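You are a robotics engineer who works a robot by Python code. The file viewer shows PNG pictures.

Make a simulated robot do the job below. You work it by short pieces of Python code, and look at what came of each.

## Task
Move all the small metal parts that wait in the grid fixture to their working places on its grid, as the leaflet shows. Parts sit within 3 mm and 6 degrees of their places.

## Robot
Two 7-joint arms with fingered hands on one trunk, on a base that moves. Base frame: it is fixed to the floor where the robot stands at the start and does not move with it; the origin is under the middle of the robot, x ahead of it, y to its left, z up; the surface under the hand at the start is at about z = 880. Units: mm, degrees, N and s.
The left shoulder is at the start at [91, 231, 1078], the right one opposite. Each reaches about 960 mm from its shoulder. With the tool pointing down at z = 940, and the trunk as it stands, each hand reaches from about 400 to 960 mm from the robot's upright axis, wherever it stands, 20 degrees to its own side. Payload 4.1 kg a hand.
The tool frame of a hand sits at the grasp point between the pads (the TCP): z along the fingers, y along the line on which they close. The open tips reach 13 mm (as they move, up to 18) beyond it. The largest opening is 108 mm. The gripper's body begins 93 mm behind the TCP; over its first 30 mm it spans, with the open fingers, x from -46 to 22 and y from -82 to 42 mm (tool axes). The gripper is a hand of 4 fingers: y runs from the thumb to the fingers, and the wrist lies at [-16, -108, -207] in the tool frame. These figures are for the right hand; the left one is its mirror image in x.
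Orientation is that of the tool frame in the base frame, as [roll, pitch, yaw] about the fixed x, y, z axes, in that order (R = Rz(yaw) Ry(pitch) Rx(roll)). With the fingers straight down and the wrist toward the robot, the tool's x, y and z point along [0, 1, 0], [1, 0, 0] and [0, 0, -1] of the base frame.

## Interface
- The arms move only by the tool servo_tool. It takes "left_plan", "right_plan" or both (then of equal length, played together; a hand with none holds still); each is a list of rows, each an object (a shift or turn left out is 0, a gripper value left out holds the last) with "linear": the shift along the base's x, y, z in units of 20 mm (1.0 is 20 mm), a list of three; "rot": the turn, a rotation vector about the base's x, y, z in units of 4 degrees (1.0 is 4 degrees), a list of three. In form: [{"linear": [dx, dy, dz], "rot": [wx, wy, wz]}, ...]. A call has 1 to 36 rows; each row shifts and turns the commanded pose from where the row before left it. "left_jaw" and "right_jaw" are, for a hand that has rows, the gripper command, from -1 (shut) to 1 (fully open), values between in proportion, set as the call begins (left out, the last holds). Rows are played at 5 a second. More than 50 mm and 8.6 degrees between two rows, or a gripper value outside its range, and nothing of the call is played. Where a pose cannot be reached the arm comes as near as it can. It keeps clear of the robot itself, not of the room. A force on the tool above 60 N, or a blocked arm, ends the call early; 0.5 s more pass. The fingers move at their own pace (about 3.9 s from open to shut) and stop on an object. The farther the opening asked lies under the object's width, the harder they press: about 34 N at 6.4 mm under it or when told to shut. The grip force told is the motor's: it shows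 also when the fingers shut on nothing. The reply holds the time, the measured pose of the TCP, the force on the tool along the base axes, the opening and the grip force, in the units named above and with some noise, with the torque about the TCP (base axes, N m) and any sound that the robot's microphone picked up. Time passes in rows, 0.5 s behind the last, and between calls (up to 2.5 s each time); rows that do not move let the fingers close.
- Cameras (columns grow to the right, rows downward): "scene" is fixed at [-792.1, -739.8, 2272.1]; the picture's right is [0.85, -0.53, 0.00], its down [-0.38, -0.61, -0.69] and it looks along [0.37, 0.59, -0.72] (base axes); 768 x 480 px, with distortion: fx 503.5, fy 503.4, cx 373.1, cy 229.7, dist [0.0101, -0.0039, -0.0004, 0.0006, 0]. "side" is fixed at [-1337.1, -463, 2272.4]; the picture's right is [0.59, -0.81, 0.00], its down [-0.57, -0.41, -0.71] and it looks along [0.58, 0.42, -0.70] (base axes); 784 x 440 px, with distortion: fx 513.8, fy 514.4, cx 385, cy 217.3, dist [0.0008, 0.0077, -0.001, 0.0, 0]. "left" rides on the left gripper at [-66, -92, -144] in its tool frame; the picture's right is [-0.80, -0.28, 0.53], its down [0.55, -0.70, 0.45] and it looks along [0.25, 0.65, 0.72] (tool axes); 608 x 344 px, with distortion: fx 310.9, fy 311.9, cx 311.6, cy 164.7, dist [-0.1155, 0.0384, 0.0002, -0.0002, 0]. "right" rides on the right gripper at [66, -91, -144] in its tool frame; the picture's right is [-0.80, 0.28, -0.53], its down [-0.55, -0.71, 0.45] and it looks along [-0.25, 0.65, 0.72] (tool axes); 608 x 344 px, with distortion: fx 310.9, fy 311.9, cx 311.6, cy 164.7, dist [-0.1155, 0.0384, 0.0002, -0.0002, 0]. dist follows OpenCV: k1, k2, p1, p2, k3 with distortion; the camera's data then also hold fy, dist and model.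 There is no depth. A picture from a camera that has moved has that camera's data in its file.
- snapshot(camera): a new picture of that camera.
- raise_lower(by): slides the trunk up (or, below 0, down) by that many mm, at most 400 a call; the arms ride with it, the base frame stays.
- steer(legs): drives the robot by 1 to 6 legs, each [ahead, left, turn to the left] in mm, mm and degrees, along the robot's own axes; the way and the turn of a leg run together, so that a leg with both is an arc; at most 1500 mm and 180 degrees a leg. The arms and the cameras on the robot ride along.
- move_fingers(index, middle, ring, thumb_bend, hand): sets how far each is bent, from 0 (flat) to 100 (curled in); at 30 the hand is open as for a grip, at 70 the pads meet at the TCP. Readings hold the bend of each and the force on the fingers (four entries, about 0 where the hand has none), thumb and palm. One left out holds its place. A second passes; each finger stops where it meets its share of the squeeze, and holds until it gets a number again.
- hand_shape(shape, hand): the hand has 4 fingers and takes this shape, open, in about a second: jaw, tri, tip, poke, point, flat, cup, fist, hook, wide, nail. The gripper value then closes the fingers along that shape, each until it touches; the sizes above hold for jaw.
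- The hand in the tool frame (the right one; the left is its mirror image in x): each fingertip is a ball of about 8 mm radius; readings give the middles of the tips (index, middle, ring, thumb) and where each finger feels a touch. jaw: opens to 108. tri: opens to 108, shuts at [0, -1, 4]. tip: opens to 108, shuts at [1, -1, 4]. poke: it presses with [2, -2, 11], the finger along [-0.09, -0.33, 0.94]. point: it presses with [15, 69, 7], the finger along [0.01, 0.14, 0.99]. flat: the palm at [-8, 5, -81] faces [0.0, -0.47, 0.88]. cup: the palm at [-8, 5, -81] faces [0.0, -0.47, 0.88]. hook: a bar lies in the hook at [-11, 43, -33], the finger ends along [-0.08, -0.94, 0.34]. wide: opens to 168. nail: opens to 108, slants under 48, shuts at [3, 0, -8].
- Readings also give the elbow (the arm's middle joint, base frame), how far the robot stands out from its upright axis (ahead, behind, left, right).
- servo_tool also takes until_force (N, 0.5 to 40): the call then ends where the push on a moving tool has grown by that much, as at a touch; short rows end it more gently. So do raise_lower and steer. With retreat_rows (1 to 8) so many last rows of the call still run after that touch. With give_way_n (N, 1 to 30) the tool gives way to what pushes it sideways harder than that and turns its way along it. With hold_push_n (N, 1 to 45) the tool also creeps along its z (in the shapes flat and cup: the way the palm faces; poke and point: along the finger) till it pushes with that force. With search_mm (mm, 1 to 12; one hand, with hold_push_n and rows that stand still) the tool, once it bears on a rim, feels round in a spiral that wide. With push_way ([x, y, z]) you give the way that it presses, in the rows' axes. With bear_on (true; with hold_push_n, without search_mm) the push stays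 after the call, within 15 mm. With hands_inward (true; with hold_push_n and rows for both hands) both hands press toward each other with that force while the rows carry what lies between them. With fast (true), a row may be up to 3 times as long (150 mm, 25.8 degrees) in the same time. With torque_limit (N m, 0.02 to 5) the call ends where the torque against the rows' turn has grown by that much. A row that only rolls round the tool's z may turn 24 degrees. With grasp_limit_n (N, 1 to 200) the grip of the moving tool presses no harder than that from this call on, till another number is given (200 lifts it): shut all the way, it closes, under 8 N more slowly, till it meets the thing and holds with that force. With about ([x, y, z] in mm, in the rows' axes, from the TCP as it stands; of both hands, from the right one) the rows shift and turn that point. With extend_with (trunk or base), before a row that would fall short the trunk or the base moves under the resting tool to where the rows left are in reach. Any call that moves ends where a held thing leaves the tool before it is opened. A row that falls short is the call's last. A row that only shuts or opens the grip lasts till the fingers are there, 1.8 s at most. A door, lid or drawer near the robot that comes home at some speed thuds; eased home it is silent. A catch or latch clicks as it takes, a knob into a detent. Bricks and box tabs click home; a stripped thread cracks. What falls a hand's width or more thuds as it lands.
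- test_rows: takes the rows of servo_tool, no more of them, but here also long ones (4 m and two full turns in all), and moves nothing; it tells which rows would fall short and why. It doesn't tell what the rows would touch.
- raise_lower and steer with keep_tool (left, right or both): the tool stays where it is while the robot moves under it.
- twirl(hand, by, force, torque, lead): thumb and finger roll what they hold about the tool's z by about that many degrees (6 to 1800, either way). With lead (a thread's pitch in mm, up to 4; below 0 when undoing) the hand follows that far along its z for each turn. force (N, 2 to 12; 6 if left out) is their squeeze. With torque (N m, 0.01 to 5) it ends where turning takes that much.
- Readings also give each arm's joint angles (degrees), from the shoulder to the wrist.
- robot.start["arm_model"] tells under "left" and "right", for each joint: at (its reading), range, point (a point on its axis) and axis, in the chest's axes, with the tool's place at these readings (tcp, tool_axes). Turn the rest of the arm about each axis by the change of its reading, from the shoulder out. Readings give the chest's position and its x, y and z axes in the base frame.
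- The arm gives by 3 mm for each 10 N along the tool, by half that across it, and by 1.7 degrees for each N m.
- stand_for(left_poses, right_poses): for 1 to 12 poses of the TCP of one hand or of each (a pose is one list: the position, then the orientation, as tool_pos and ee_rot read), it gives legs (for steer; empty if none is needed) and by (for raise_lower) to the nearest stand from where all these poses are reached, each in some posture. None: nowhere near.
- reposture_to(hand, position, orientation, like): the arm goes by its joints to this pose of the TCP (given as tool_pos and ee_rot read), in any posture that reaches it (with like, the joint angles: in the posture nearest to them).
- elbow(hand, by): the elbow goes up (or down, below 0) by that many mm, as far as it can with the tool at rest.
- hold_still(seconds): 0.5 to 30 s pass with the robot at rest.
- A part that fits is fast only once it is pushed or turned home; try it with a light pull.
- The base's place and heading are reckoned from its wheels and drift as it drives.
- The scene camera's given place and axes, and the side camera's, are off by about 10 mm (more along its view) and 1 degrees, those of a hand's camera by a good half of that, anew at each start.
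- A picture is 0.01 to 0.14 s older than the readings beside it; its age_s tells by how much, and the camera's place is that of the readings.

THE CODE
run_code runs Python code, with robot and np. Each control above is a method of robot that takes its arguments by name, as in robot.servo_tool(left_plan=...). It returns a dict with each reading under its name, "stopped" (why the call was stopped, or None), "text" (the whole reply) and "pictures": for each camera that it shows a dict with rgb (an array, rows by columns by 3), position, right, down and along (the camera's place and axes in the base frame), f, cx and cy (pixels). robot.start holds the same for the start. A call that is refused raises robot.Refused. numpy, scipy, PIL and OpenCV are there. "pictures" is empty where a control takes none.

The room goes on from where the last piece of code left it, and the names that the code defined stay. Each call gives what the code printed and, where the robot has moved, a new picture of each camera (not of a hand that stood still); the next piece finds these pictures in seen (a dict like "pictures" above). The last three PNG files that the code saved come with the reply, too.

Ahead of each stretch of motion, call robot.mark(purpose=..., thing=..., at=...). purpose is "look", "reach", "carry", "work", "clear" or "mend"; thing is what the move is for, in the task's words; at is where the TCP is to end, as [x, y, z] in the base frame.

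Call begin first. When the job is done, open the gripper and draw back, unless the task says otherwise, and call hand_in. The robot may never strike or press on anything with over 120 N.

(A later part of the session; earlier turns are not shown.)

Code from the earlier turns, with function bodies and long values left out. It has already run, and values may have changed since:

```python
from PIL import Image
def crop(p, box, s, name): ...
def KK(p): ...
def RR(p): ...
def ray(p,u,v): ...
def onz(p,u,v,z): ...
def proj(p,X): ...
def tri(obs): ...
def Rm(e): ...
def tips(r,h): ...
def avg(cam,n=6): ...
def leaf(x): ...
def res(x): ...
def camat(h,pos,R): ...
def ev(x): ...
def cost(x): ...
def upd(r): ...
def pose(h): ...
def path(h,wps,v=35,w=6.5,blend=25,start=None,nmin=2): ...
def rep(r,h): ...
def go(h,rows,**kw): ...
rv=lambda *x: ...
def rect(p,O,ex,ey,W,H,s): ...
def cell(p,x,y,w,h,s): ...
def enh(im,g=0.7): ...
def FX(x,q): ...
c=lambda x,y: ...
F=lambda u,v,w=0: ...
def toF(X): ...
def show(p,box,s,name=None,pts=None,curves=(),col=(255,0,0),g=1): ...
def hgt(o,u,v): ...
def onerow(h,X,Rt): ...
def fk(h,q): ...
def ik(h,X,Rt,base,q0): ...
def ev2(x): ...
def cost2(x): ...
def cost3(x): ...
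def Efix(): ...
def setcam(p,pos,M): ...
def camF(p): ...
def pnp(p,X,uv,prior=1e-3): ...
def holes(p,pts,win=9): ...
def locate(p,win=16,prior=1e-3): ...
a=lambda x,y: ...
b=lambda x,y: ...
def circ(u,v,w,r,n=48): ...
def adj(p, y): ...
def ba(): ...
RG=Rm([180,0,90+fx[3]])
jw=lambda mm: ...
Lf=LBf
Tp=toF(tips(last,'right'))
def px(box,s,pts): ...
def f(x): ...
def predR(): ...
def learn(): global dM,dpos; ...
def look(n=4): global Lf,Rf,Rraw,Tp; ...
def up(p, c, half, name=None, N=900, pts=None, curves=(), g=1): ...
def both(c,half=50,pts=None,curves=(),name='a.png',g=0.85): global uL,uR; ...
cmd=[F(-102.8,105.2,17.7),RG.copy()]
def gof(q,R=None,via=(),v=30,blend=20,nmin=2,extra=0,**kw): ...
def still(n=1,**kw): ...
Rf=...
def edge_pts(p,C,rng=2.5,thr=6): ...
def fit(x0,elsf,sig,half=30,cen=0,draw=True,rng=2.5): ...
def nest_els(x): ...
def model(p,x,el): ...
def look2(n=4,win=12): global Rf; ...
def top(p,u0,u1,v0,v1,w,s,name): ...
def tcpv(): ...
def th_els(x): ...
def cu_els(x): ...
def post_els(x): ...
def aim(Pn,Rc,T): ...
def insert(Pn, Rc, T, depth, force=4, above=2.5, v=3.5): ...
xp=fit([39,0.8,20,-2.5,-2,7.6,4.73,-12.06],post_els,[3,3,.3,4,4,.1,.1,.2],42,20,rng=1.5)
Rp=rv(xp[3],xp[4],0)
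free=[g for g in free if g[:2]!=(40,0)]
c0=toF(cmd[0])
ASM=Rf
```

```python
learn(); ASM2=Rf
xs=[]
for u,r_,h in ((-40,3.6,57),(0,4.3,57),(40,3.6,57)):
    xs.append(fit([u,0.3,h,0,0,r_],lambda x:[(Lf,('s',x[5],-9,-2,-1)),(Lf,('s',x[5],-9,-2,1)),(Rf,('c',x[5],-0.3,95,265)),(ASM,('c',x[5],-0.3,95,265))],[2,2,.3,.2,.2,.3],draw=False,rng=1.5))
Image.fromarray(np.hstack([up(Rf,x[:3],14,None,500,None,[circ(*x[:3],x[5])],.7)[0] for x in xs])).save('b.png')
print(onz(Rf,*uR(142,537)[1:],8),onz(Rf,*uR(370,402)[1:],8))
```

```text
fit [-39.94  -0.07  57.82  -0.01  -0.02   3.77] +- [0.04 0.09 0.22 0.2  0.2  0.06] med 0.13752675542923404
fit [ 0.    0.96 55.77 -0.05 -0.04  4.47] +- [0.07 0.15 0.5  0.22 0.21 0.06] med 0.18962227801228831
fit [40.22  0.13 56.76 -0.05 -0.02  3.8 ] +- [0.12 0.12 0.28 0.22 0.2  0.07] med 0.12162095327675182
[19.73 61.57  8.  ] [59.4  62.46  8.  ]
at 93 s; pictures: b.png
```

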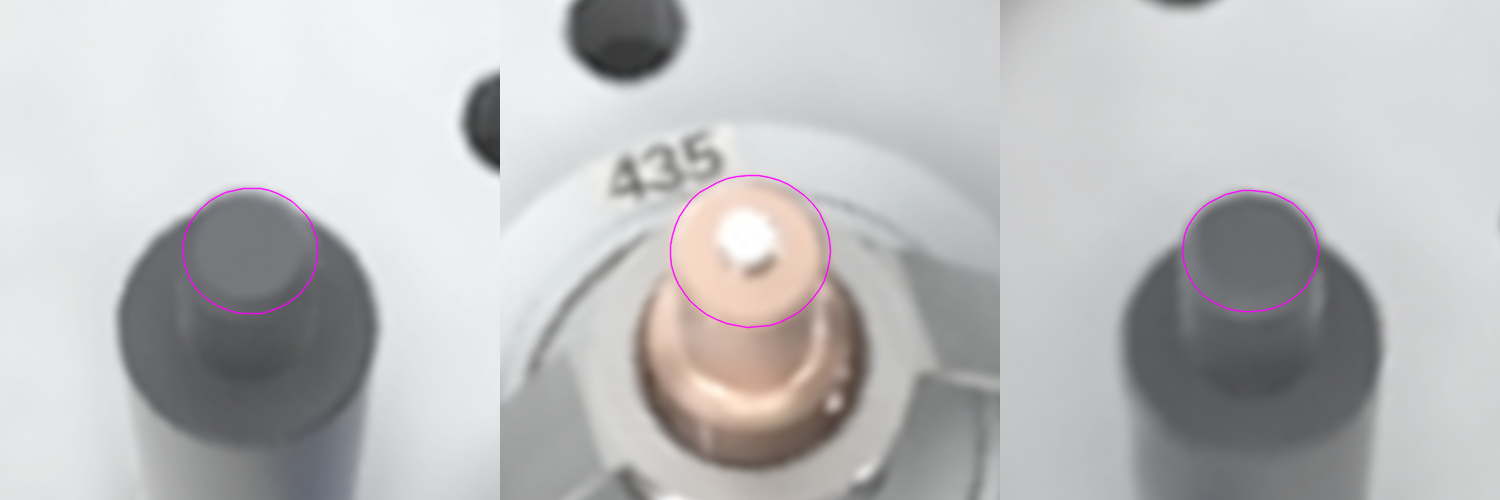

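```python
off=toF(cmd[0])-tcpv(); q=np.array([59.5,62.3,9.5])+off
r=gof(q,via=[q+[0,0,20]],v=4,blend=3,until_force=2.5)
look2(); print(tcpv())
if r['stopped']: cmd[0]=F(q[0],q[1],tcpv()[2]+off[2])
both((60,62,10),45,Tp,[circ(19.8,61.6,8,4.3)])
```

```text
t 95.2 stopped stopped in row 10 (right hand): the force on the tool changed by as much as was asked; the commanded pose now lies on the row's line, as far along as the tool got
{'tool_pos': [469.1, -247.1, 925.5], 'ee_rot': [-179.8, 0.2, 66.9], 'force': [-2.1, -1.1, 0.0], 'ft_torque': [0.0, -0.04, -0.1], 'opening': 24.2, 'gripper_force': 0.0, 'shape': 'tri', 'bend': [61.0, 61.0, 95.0, 61.0], 'finger forces': [0.0, 2.4, 0.0, 0.0, 0.1, 0.0], 'fingertips': [[8.7, 20.2, 4.2], [-9.1, 20.4, 4.4], [-27.5, -6.7, -60.2], [-1.4, -21.0, 3.4]], 'touch': [None, [-1.9, 41.8, -7.4], None, None], 'joint angles': [95.1, 64.6, -92.2, 110.8, 63.2, -75.4, 95.6], 'elbow': [133.0, -472.4, 1174.6]}
   right joints allow a turn about the tool's z of: [130.0, -160.0]
   robot x, y, heading: [-241.9, -0.6, 0.2]
   chest position: [-237.0, 0.3, 1053.4]
   stopped in row 10 (right hand): the force on the tool changed by as much as was asked; the commanded pose now lies on the row's line, as far along as the tool got
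TCP in F [59.39 63.47 13.5 ] force F [ 1.86 -1.47  0.  ]
left cam [-230.67 -262.67  149.21] 12 0.1763604299670773
right cam holes 10 0.2718304197673244 shift [ 0.06  0.65 -1.32]
[59.01 62.02 13.99]
at 96 s; pictures: scene, right, side, a.png
```

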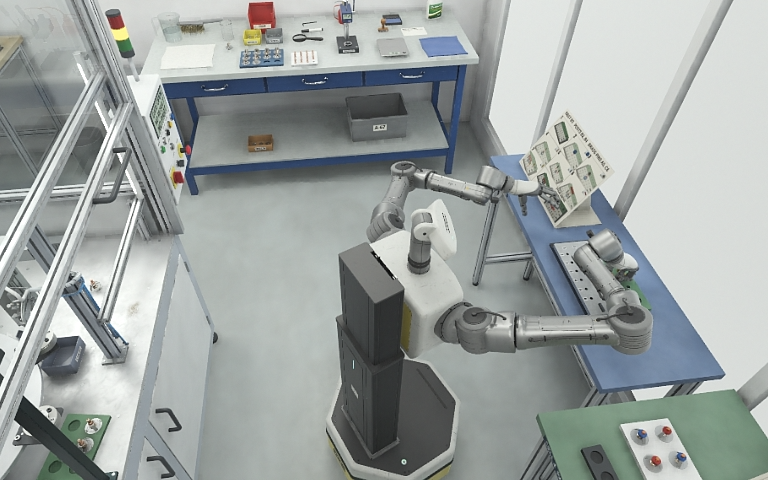

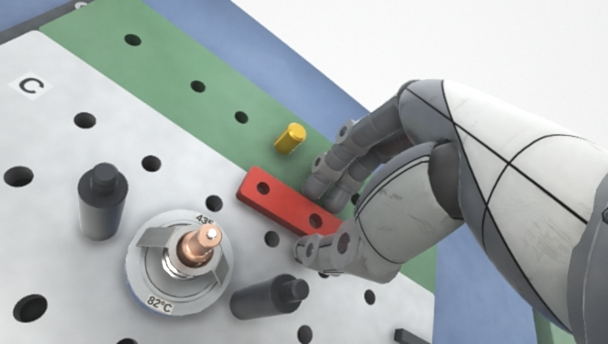

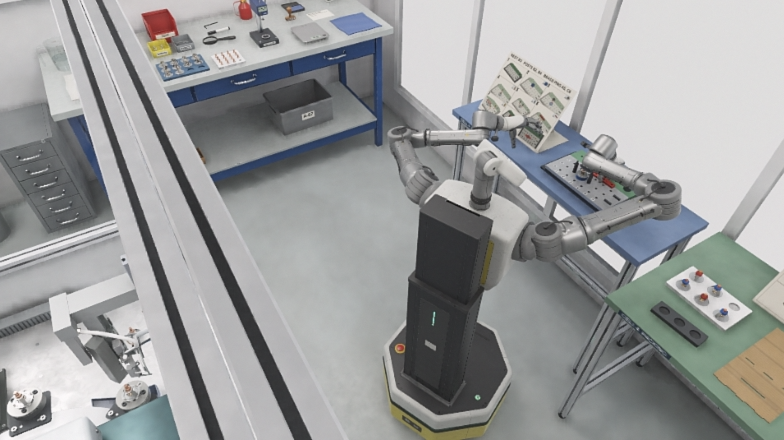

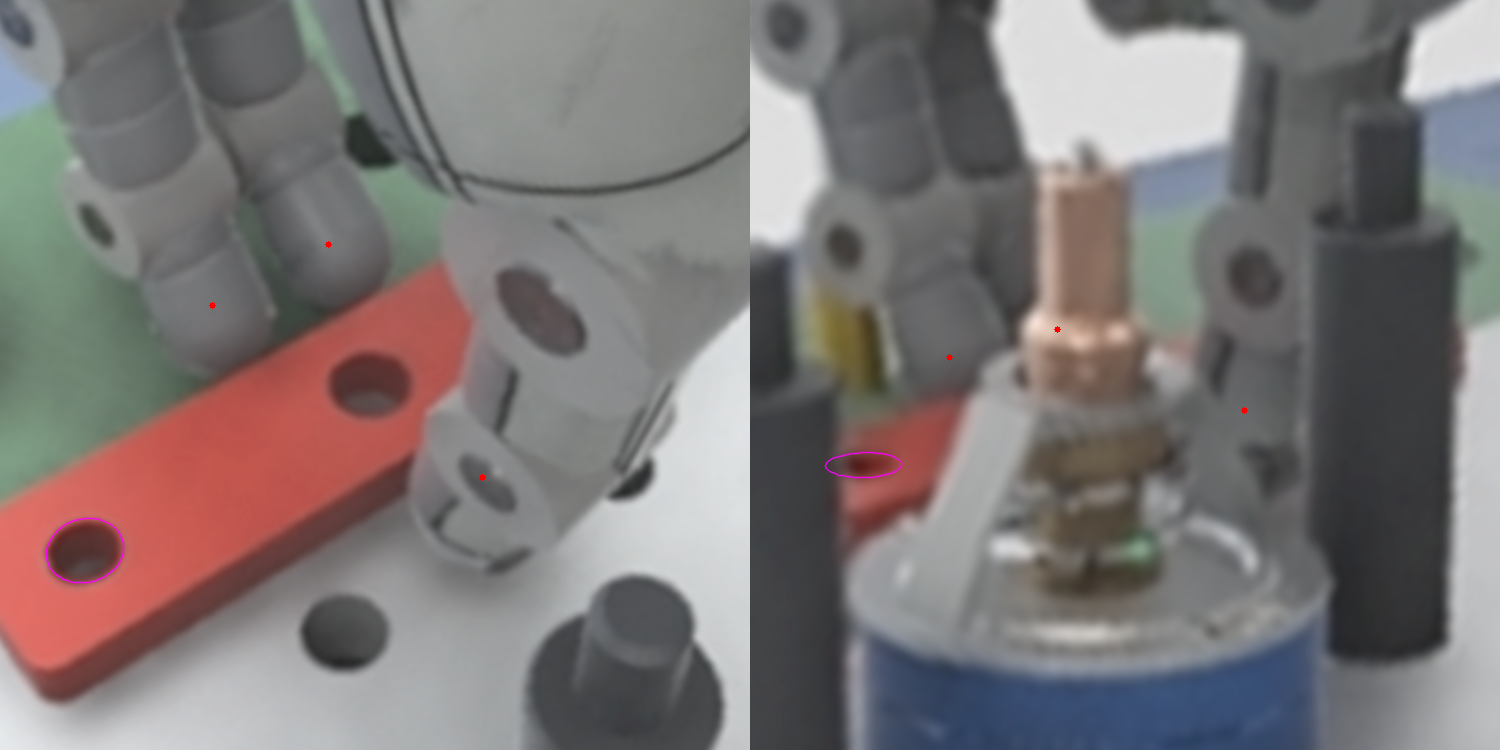

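```python
learn()
off=toF(cmd[0])-tcpv(); q=np.array([60.0,60.2,10])+off
r=gof(q,via=[q+[0,0,3.5]],v=1.6,blend=1,until_force=4)
look2(); print(tcpv())
if r['stopped']: cmd[0]=F(q[0],q[1],tcpv()[2]+off[2])
both((60,62,10),45,Tp,[circ(19.8,61.6,8,4.3)])
```

```text
t 97.0 stopped stopped in row 5 (right hand): the force on the tool changed by as much as was asked; the commanded pose now lies on the row's line, as far along as the tool got
{'tool_pos': [467.4, -246.7, 924.0], 'ee_rot': [-179.9, 0.2, 67.5], 'force': [-0.8, 0.0, -0.1], 'ft_torque': [-0.01, -0.01, -0.02], 'opening': 25.0, 'gripper_force': 0.1, 'shape': 'tri', 'bend': [61.0, 60.0, 95.0, 60.0], 'finger forces': [0.1, 0.1, 0.0, 0.0, 0.2, 0.1], 'fingertips': [[8.7, 20.2, 4.2], [-9.2, 20.7, 4.9], [-27.5, -6.7, -60.2], [-0.5, -21.4, 2.6]], 'joint angles': [94.9, 65.0, -92.0, 111.4, 63.1, -75.3, 95.3], 'elbow': [133.6, -476.9, 1174.7]}
   right joints allow a turn about the tool's z of: [130.0, -160.0]
   robot x, y, heading: [-241.8, -0.6, 0.2]
   chest position: [-236.6, 0.5, 1053.4]
   stopped in row 5 (right hand): the force on the tool changed by as much as was asked; the commanded pose now lies on the row's line, as far along as the tool got
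TCP in F [59.71 61.75 12.  ] force F [ 0.32 -0.73 -0.1 ]
left cam [-230.78 -263.1   149.33] 13 0.606764894626326
right cam holes 11 0.20688429952170784 shift [ 0.97 -1.24  0.66]
[60.01 60.13 13.81]
at 97 s; pictures: scene, side, a.png
```

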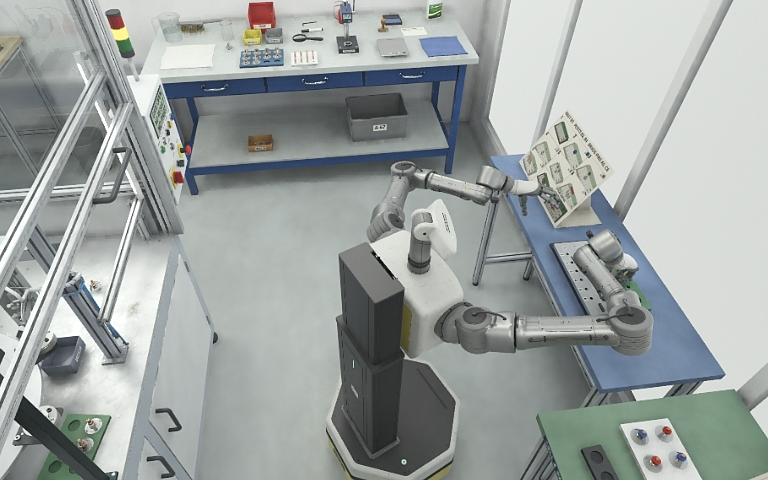

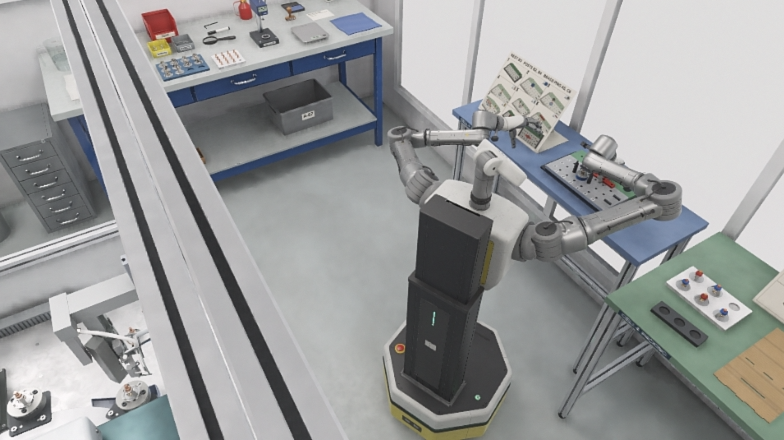

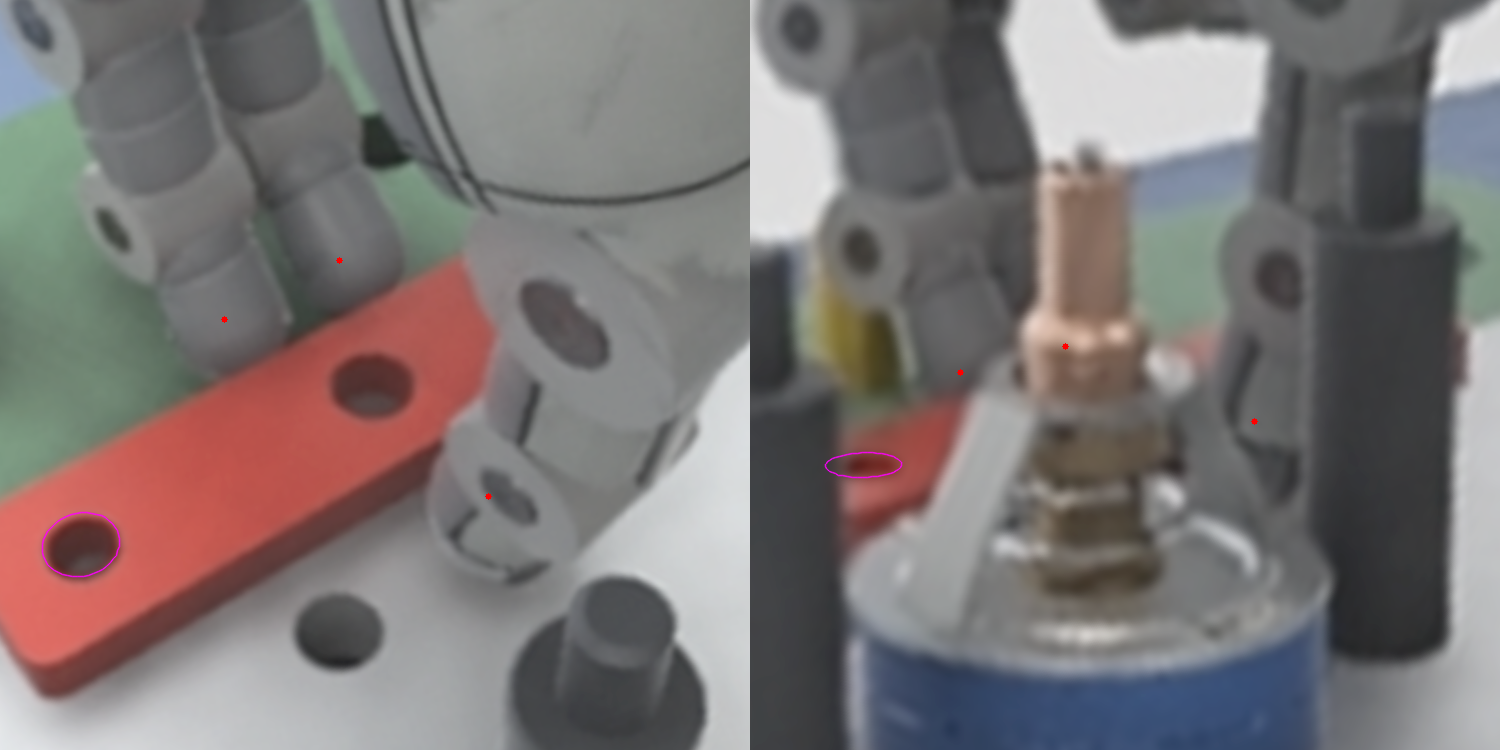

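```python
learn(); c0=toF(cmd[0]); t0=tcpv()
r=still(6,jaw=-1,grasp_limit_n=8,hold_push_n=2)
look2(); print(tcpv()); cmd[0]=F(*(c0+[0,0,tcpv()[2]-t0[2]-0.5]))
both((60,62,10),45,Tp,[circ(19.8,61.6,8,4.3)])
```

```text
t 99.4 stopped None
{'tool_pos': [467.6, -247.0, 924.2], 'ee_rot': [-179.8, 0.1, 67.4], 'force': [0.7, 0.5, 0.6], 'mean force': [-0.21, -0.52, 1.92], 'ft_torque': [0.01, 0.03, 0.04], 'opening': 16.5, 'gripper_force': 8.0, 'shape': 'tri', 'bend': [64.0, 64.0, 100.0, 63.0], 'finger forces': [3.8, 3.7, 0.1, 0.0, 7.0, 0.0], 'fingertips': [[9.6, 14.3, 3.9], [-9.6, 15.3, 4.3], [-28.4, -4.3, -71.2], [-0.1, -18.1, 3.4]], 'touch': [[9.4, 9.3, 5.0], [-10.6, 9.7, 5.8], None, [-0.2, -12.3, 6.1]], 'joint angles': [94.9, 65.0, -91.9, 111.3, 63.1, -75.3, 95.2], 'elbow': [133.6, -476.9, 1174.7]}
   right joints allow a turn about the tool's z of: [130.0, -160.0]
   robot x, y, heading: [-241.8, -0.6, 0.2]
   chest position: [-236.7, 0.6, 1053.4]
TCP in F [59.91 62.06 12.2 ] force F [-0.74  0.44  0.6 ]
left cam [-231.02 -262.99  149.33] 12 0.14379865958659277
right cam holes 10 0.16807452783247234 shift [ 0.04 -0.03  0.07]
[60.14 60.47 14.03]
at 99 s; pictures: scene, right, side, a.png
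```

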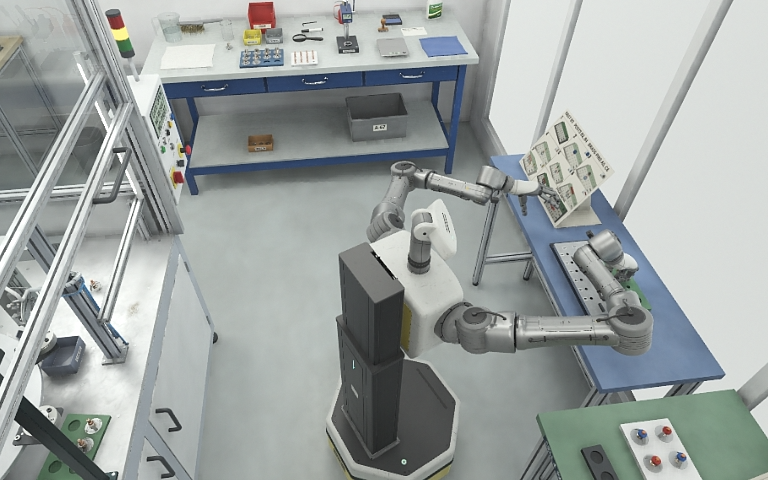

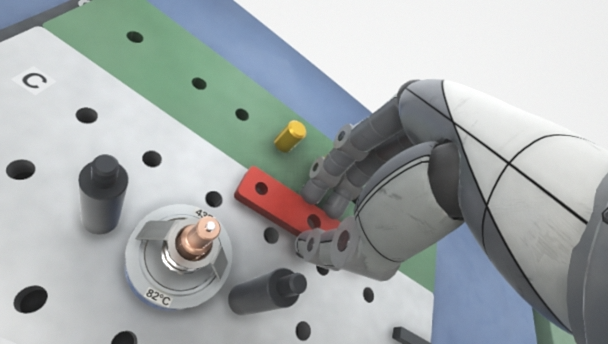

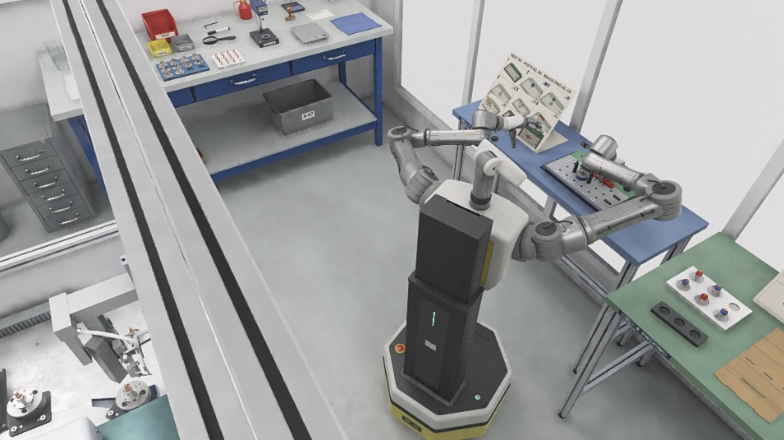

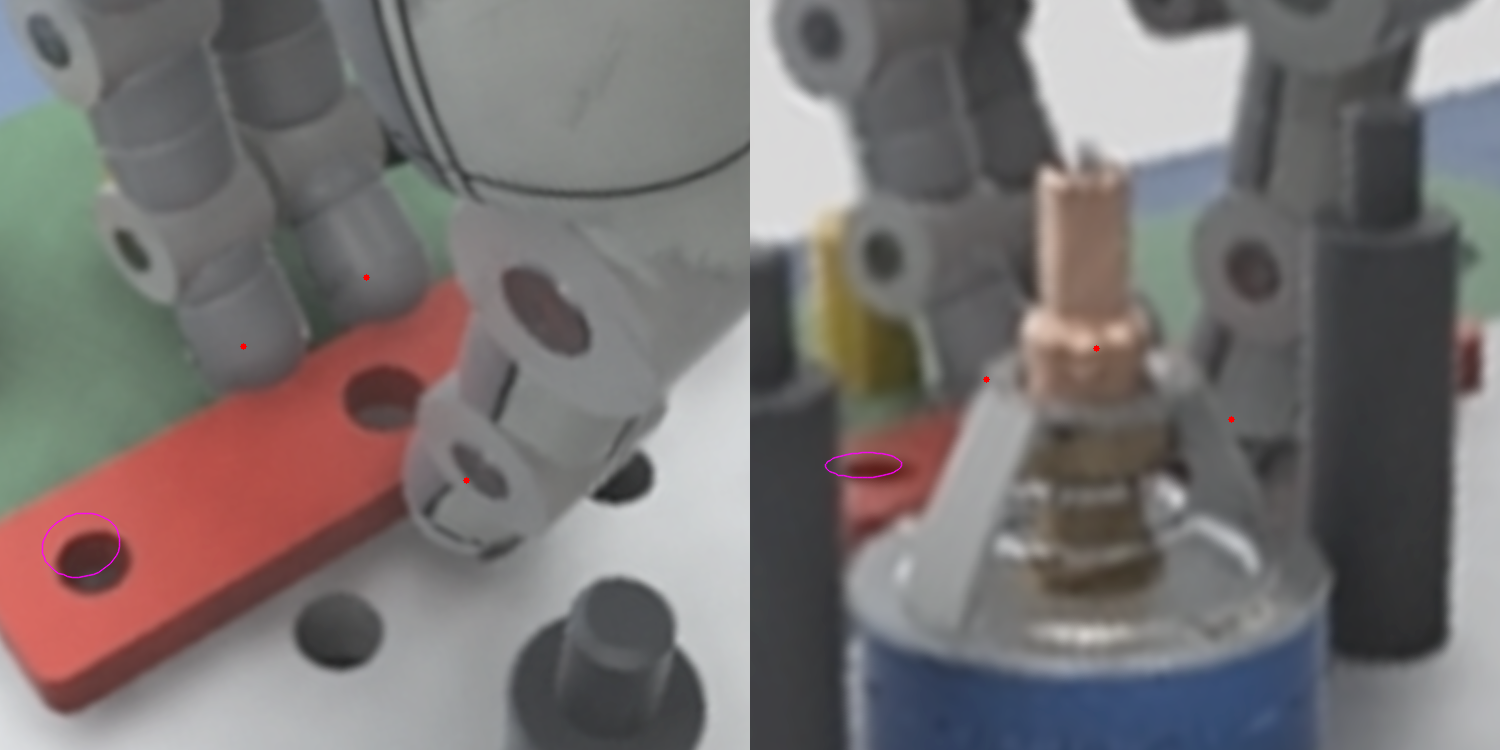

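```python
G_bar=Rf; tg=tcpv()
robot.mark(purpose='carry',thing='red bar',at=F(0,0,60).tolist())
c0=toF(cmd[0])
r=gof(c0+[0,0,18],v=7)
look2(); print(tcpv())
both((60,60,26),55,Tp,[circ(19.8,59.6,8+tcpv()[2]-tg[2],4.3)])
Image.fromarray(np.hstack([show(p,(220,150,400,290),4) for p in (G_bar,Rf)])).save('b.png')
```

```text
t 100.7 stopped None
{'tool_pos': [468.6, -247.3, 942.6], 'ee_rot': [-179.9, 0.2, 67.4], 'force': [-0.2, -0.1, -0.8], 'ft_torque': [0.0, -0.01, 0.03], 'opening': 13.6, 'gripper_force': 8.1, 'shape': 'tri', 'bend': [68.0, 67.0, 100.0, 65.0], 'finger forces': [2.4, 3.0, 0.0, 0.1, 5.8, 0.1], 'fingertips': [[9.2, 11.4, 4.6], [-9.4, 12.3, 4.7], [-28.4, -4.3, -71.2], [-0.4, -12.8, 2.2]], 'touch': [[8.9, 6.3, 4.7], [-10.2, 8.1, 5.2], None, [-5.5, -14.3, 11.1]], 'joint angles': [96.1, 65.3, -91.0, 110.9, 64.8, -76.3, 94.0], 'elbow': [130.7, -475.8, 1183.3]}
   right joints allow a turn about the tool's z of: [130.0, -160.0]
   robot x, y, heading: [-241.9, -0.6, 0.2]
   chest position: [-236.5, 0.5, 1053.4]
TCP in F [59.77 63.09 30.6 ] force F [ 0.17 -0.14 -0.8 ]
left cam [-230.92 -262.96  149.27] 12 0.17120588357384625
right cam holes 11 0.2262982889214665 shift [-1.84  1.07 -0.44]
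[59.64 60.78 30.66]
at 101 s; pictures: scene, right, side, a.png, b.png
```

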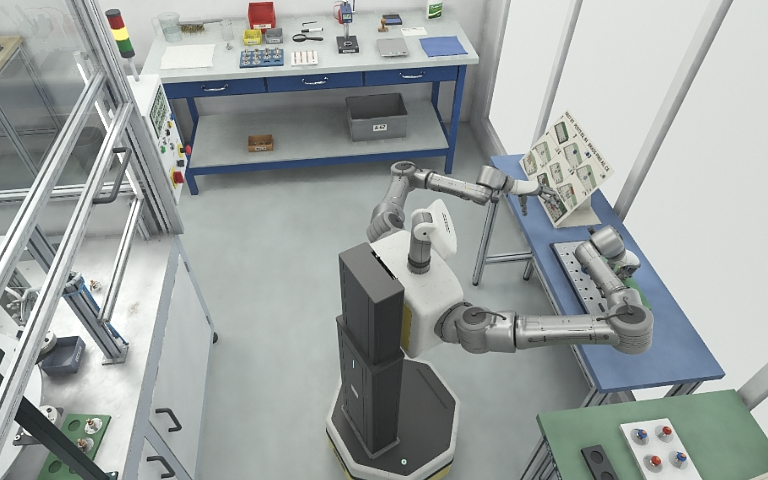

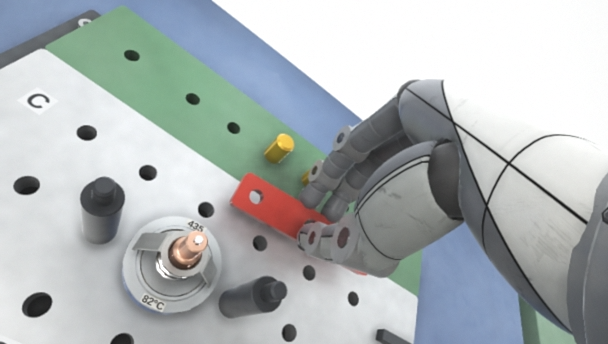

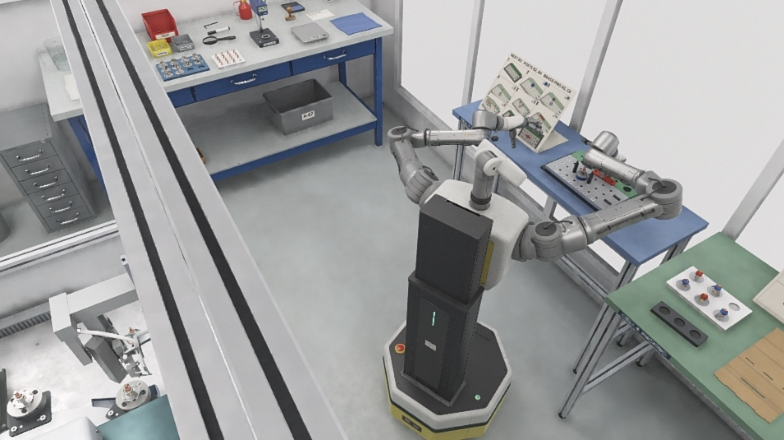

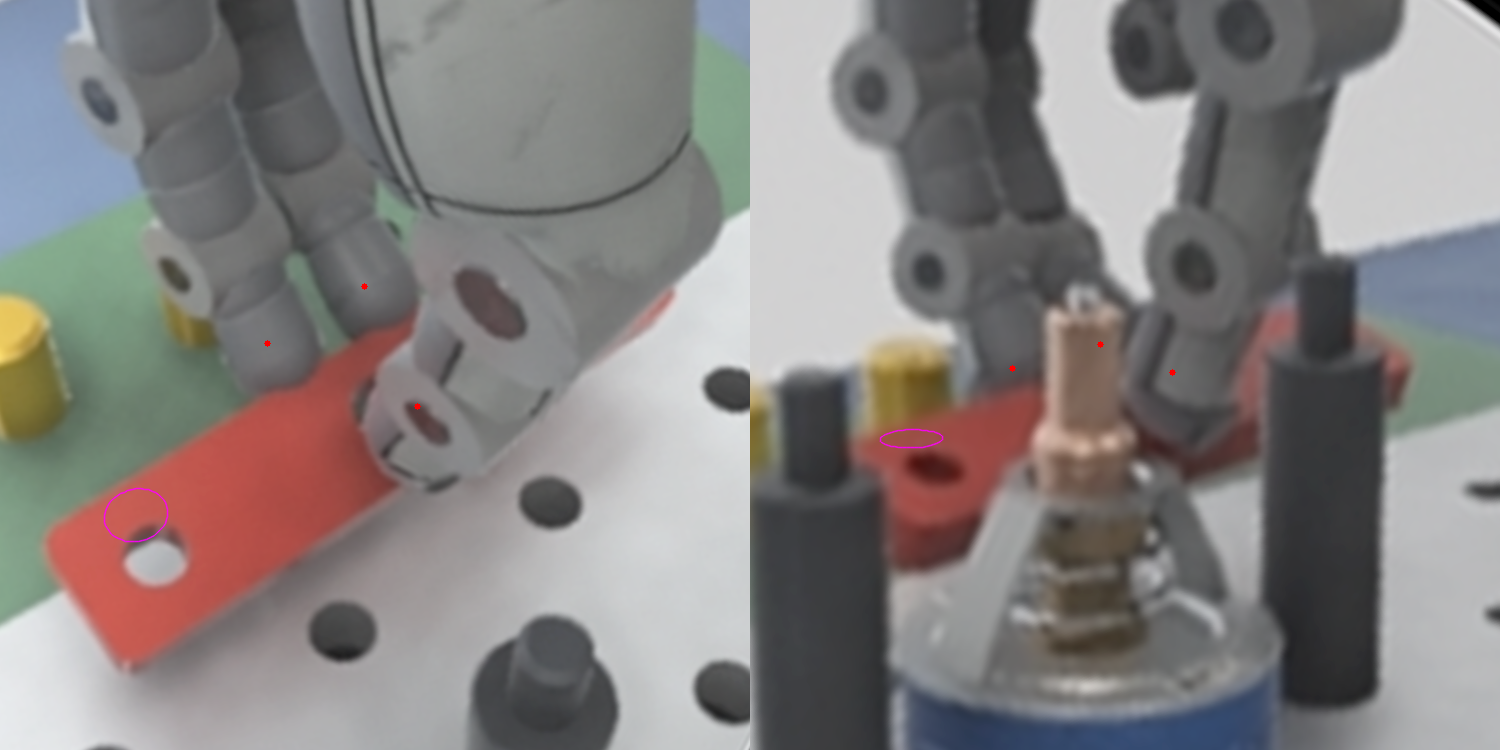

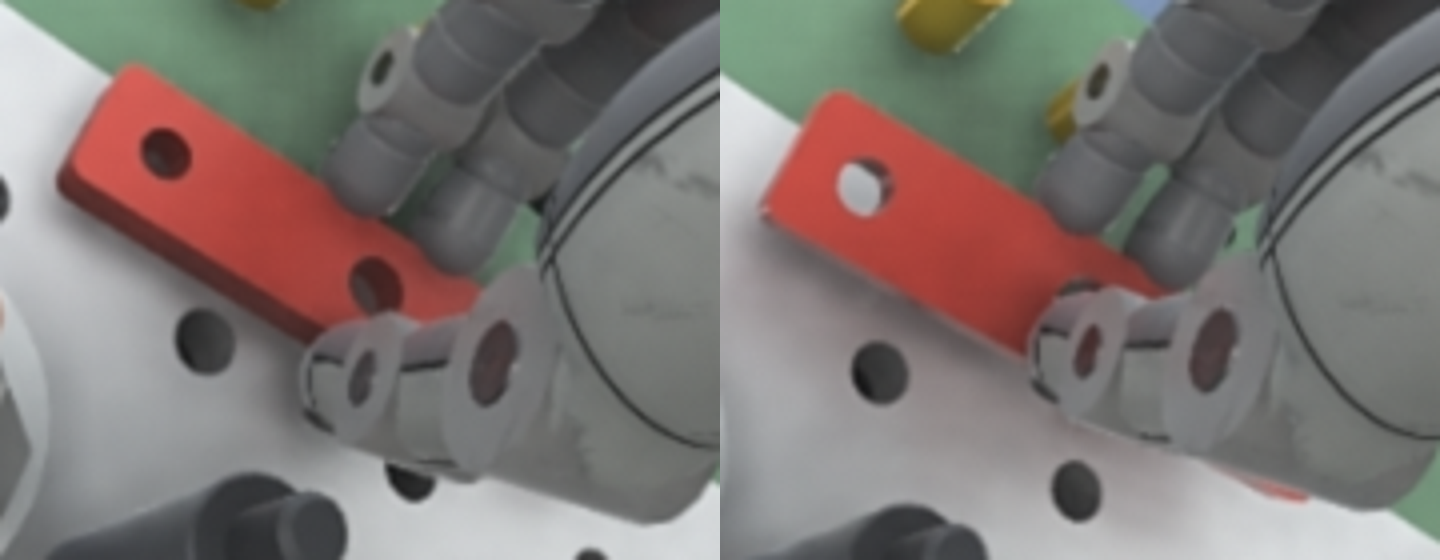

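```python
learn()
robot.mark(purpose='mend',thing='red bar',at=F(98,58,15).tolist())
off=toF(cmd[0])-tcpv(); q=np.array([98,58,14.5])+off
r=gof(q,via=[q+[-2,0,13]],v=7,blend=6)
r=still(1,jaw=jw(32))
r=gof(q+[0,0,22],v=14)
r=upd(robot.hand_shape(shape='nail',hand='right')); rep(r,'right')
look2(); print(tcpv())
top(Rf,30,170,10,110,8,8,'a.png');
```

```text
t 102.8 stopped None
{'tool_pos': [449.6, -280.6, 929.0], 'ee_rot': [-180.0, 0.1, 67.4], 'force': [1.5, -0.8, 4.4], 'ft_torque': [0.0, 0.05, -0.01], 'opening': 13.6, 'gripper_force': 8.2, 'shape': 'tri', 'bend': [68.0, 67.0, 100.0, 65.0], 'finger forces': [3.7, 3.9, 0.0, 0.1, 7.1, 0.0], 'fingertips': [[9.2, 11.4, 4.6], [-9.3, 14.1, 4.3], [-28.4, -4.3, -71.2], [-0.4, -12.8, 2.2]], 'touch': [[8.8, 5.8, 4.8], [-10.4, 6.6, 5.2], None, [-4.0, -13.1, 10.1]], 'joint angles': [93.5, 70.5, -90.9, 114.9, 62.5, -74.7, 93.5], 'elbow': [105.8, -504.1, 1174.1]}
   right joints allow a turn about the tool's z of: [130.0, -180.0]
   robot x, y, heading: [-241.8, -0.6, 0.2]
   chest position: [-236.6, 0.1, 1053.6]
TCP in F [97.92 59.21 17.  ] force F [0.12 1.7  4.4 ]
t 104.8 stopped None
{'tool_pos': [449.8, -280.8, 929.1], 'ee_rot': [-179.9, 0.2, 67.5], 'force': [1.3, 0.0, -0.8], 'mean force': [0.12, 0.07, 0.38], 'ft_torque': [0.03, 0.01, -0.01], 'opening': 31.8, 'gripper_force': 0.0, 'shape': 'tri', 'bend': [58.0, 58.0, 95.0, 58.0], 'finger forces': [0.1, 0.0, 0.1, 0.1, 0.1, 0.0], 'fingertips': [[9.0, 23.1, 5.1], [-9.1, 22.6, 4.2], [-27.4, -7.6, -59.7], [-1.6, -24.5, 3.2]], 'joint angles': [93.6, 70.4, -90.9, 114.9, 62.7, -74.8, 93.4], 'elbow': [105.8, -504.1, 1174.1]}
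   right joints allow a turn about the tool's z of: [130.0, -180.0]
   robot x, y, heading: [-241.9, -0.6, 0.2]
   chest position: [-236.1, -0.1, 1053.5]
TCP in F [98.02 59.48 17.1 ] force F [-0.53  1.19 -0.8 ]
t 105.8 stopped None
{'tool_pos': [447.0, -281.2, 948.8], 'ee_rot': [-179.8, 0.2, 67.4], 'force': [-0.9, -0.2, -0.1], 'ft_torque': [-0.03, 0.03, 0.06], 'opening': 31.8, 'gripper_force': 0.0, 'shape': 'tri', 'bend': [58.0, 58.0, 95.0, 58.0], 'finger forces': [0.0, 0.0, 0.0, 0.0, 0.0, 0.0], 'fingertips': [[9.0, 23.1, 5.1], [-9.1, 22.6, 4.2], [-27.4, -7.6, -59.7], [-1.6, -24.5, 3.2]], 'joint angles': [95.1, 70.9, -89.7, 114.6, 64.8, -76.1, 91.9], 'elbow': [104.0, -500.7, 1183.0]}
   right joints allow a turn about the tool's z of: [130.0, -170.0]
   robot x, y, heading: [-241.9, -0.6, 0.2]
   chest position: [-236.1, -0.1, 1053.4]
TCP in F [99.52 57.08 36.8 ] force F [ 0.55 -0.74 -0.1 ]
t 106.7 stopped None
{'tool_pos': [447.0, -281.3, 948.7], 'ee_rot': [-179.8, 0.2, 67.4], 'force': [-0.7, 0.4, 0.1], 'ft_torque': [0.03, -0.02, 0.01], 'opening': 101.5, 'gripper_force': 0.1, 'shape': 'nail', 'bend': [31.0, 92.0, 95.0, 31.0], 'finger forces': [0.0, 0.0, 0.0, 0.0, 0.1, 0.0], 'fingertips': [[0.7, 60.5, 3.6], [-8.7, -3.2, -49.3], [-27.4, -7.6, -59.7], [-6.9, -60.5, 2.1]], 'joint angles': [95.1, 70.9, -89.7, 114.6, 64.8, -76.1, 91.9], 'elbow': [104.0, -500.7, 1183.0]}
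   robot x, y, heading: [-241.9, -0.6, 0.2]
   chest position: [-236.1, -0.1, 1053.5]
left cam [-230.86 -263.05  149.52] 12 0.5030171954935381
right cam holes 10 0.17978352875725198 shift [ 1.79 -0.59 -0.46]
[98.48 57.53 37.59]
at 107 s; pictures: scene, right, side, a.png
```

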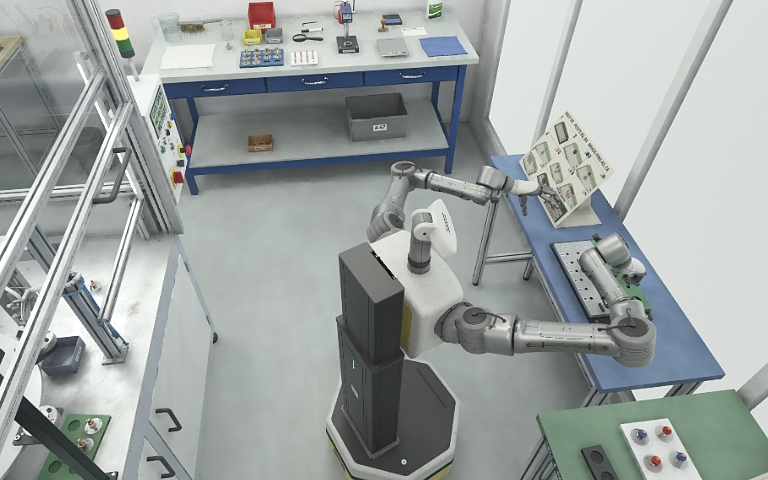

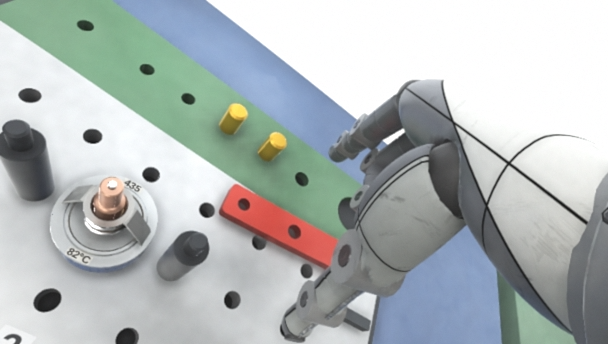

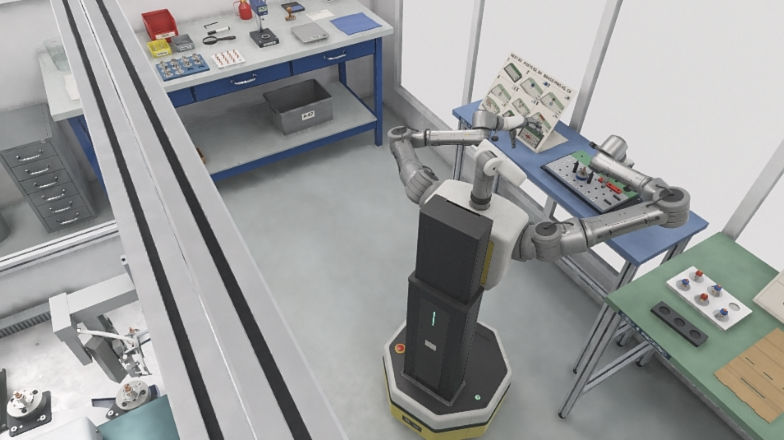

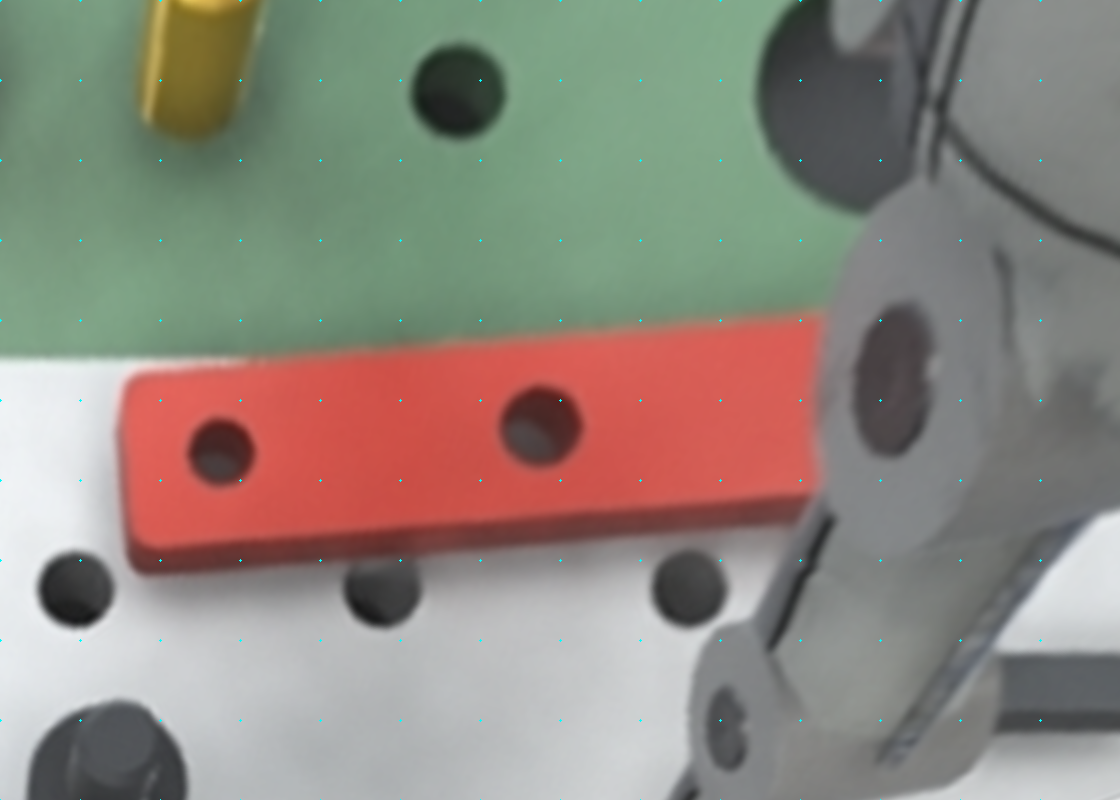

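```python
learn()
robot.mark(purpose='mend',thing='red bar',at=F(98,57,8).tolist())
off=toF(cmd[0])-tcpv(); q=np.array([98,56.8,22])+off
r=gof(q,R=rv(0,0,4.6)@RG,v=3,extra=3,jaw=jw(32))
look2(); print(tcpv()); both((98,57,15),50,Tp)
```

```text
t 109.7 stopped None
{'tool_pos': [447.9, -280.5, 931.8], 'ee_rot': [-179.9, -0.1, 70.7], 'force': [0.2, 1.0, -0.1], 'mean force': [0.05, -0.01, -0.3], 'ft_torque': [-0.01, 0.0, 0.0], 'opening': 30.9, 'gripper_force': 0.0, 'shape': 'nail', 'bend': [67.0, 93.0, 95.0, 29.0], 'finger forces': [0.0, 0.0, 0.1, 0.1, 0.1, 0.0], 'fingertips': [[1.2, 22.7, -7.5], [-9.1, -3.9, -51.2], [-27.4, -7.6, -59.7], [-0.5, -24.0, -9.1]], 'joint angles': [92.9, 71.4, -89.9, 115.4, 62.6, -73.1, 90.1], 'elbow': [100.2, -508.9, 1175.2]}
   right joints allow a turn about the tool's z of: [140.0, -180.0]
   robot x, y, heading: [-241.9, -0.6, 0.2]
   chest position: [-236.1, -0.2, 1053.5]
TCP in F [98.51 57.62 19.8 ] force F [-1.   -0.22 -0.1 ]
left cam [-230.89 -263.12  149.57] 12 0.32212626751523143
right cam holes 11 0.15251678905225002 shift [-0.89 -0.9   1.6 ]
[98.27 56.75 21.11]
at 110 s; pictures: scene, right, side, a.png
```

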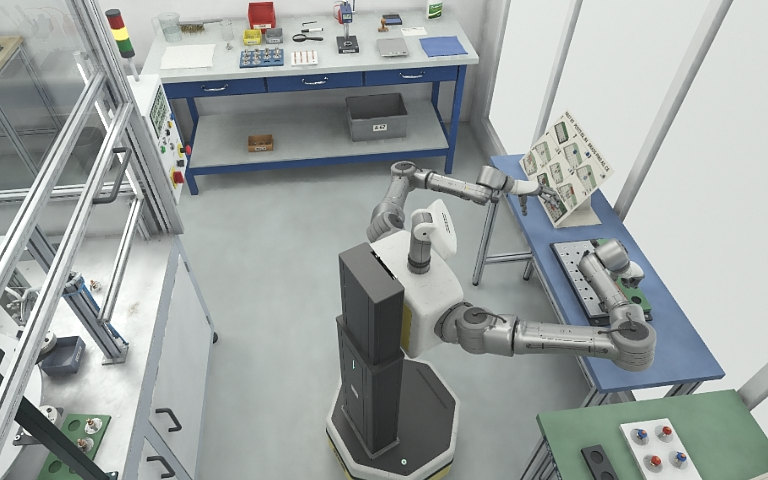

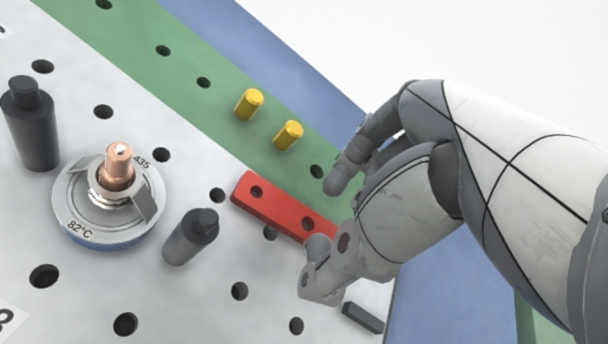

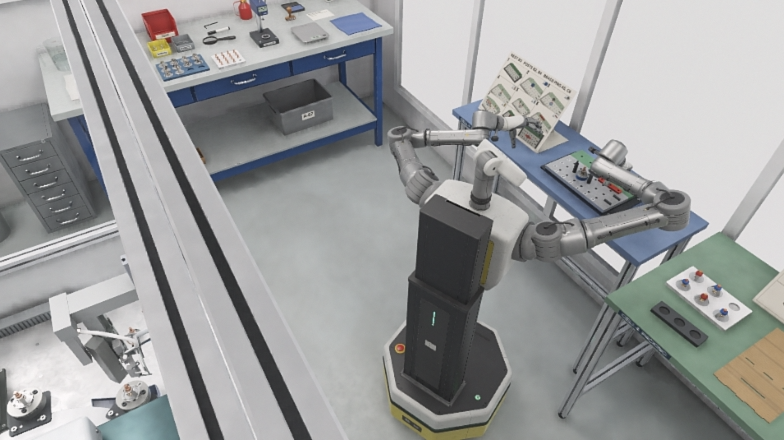

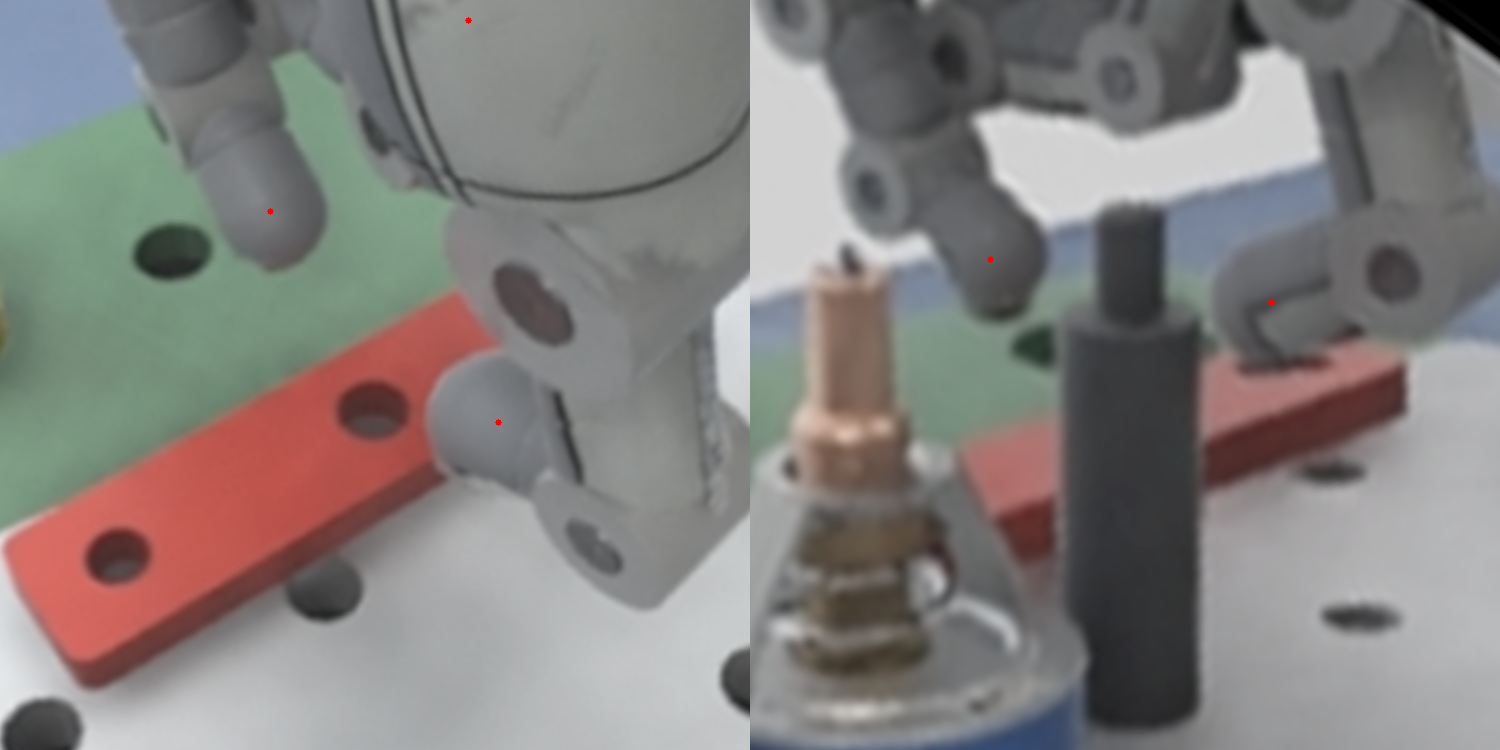

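```python
learn()
off=toF(cmd[0])-tcpv(); q=np.array([98.4,57.0,-1.5])+off
r=gof(q,v=4,until_force=3)
look2(2); t0=tcpv(); print(t0)
if r['stopped']: cmd[0]=F(q[0],q[1],t0[2]+off[2])
c0=toF(cmd[0])
if t0[2]<5:
    r=still(7,jaw=-1,grasp_limit_n=6,hold_push_n=3)
    look2(); print(tcpv()); cmd[0]=F(*(c0+[0,0,tcpv()[2]-t0[2]-1]))
both((98,57,8),50,Tp)
```

```text
t 112.0 stopped stopped in row 8 (right hand): the force on the tool changed by as much as was asked; the commanded pose now lies on the row's line, as far along as the tool got
{'tool_pos': [449.0, -279.9, 913.1], 'ee_rot': [180.0, -0.1, 70.7], 'force': [-1.3, -0.9, 1.0], 'ft_torque': [0.03, -0.03, 0.0], 'opening': 33.2, 'gripper_force': 0.1, 'shape': 'nail', 'bend': [66.0, 93.0, 95.0, 30.0], 'finger forces': [0.5, 0.1, 0.0, 0.0, 0.0, 0.0], 'fingertips': [[0.8, 24.3, -7.9], [-9.1, -3.9, -51.2], [-27.4, -7.6, -59.7], [-0.5, -24.0, -9.1]], 'touch': [[5.7, 21.2, 2.2], None, None, None], 'joint angles': [90.8, 70.9, -90.2, 115.5, 60.2, -72.2, 91.5], 'elbow': [103.0, -508.7, 1162.1]}
   right joints allow a turn about the tool's z of: [110.0, -220.0]
   robot x, y, heading: [-241.9, -0.6, 0.2]
   chest position: [-236.2, -0.1, 1053.4]
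   stopped in row 8 (right hand): the force on the tool changed by as much as was asked; the commanded pose now lies on the row's line, as far along as the tool got
TCP in F [97.52 58.38  1.1 ] force F [ 1.35 -0.82  1.  ]
left cam [-231.22 -263.18  149.76] 12 0.3128426514518335
right cam holes 8 0.1324596419425789 shift [ 2.52  0.65 -0.1 ]
[97.63 56.92  1.51]
t 114.8 stopped None
{'tool_pos': [448.9, -280.2, 912.6], 'ee_rot': [180.0, -0.1, 70.7], 'force': [0.7, -0.5, 3.0], 'mean force': [0.36, -0.57, 2.93], 'ft_torque': [0.05, -0.01, 0.0], 'opening': 19.9, 'gripper_force': 6.9, 'shape': 'nail', 'bend': [71.0, 100.0, 100.0, 30.0], 'finger forces': [6.6, 0.1, 0.0, 0.0, 5.0, 0.0], 'fingertips': [[1.2, 17.0, -8.1], [-8.6, -2.4, -62.4], [-27.2, -4.6, -70.7], [0.8, -16.8, -8.7]], 'touch': [[2.3, 12.0, -5.1], None, None, [1.3, -11.0, -7.5]], 'joint angles': [90.7, 70.9, -90.2, 115.6, 60.1, -72.2, 91.5], 'elbow': [103.4, -509.4, 1163.3]}
   right joints allow a turn about the tool's z of: [110.0, -220.0]
   robot x, y, heading: [-241.9, -0.6, 0.2]
   chest position: [-236.3, 0.0, 1053.5]
TCP in F [97.83 58.41  0.6 ] force F [0.17 0.84 3.  ]
left cam [-231.27 -263.22  149.8 ] 12 0.4577823722293499
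right cam holes 8 0.12719292064794332 shift [ 2.51  0.59 -0.22]
[97.85 56.94  0.87]
at 115 s; pictures: scene, right, side, a.png
```

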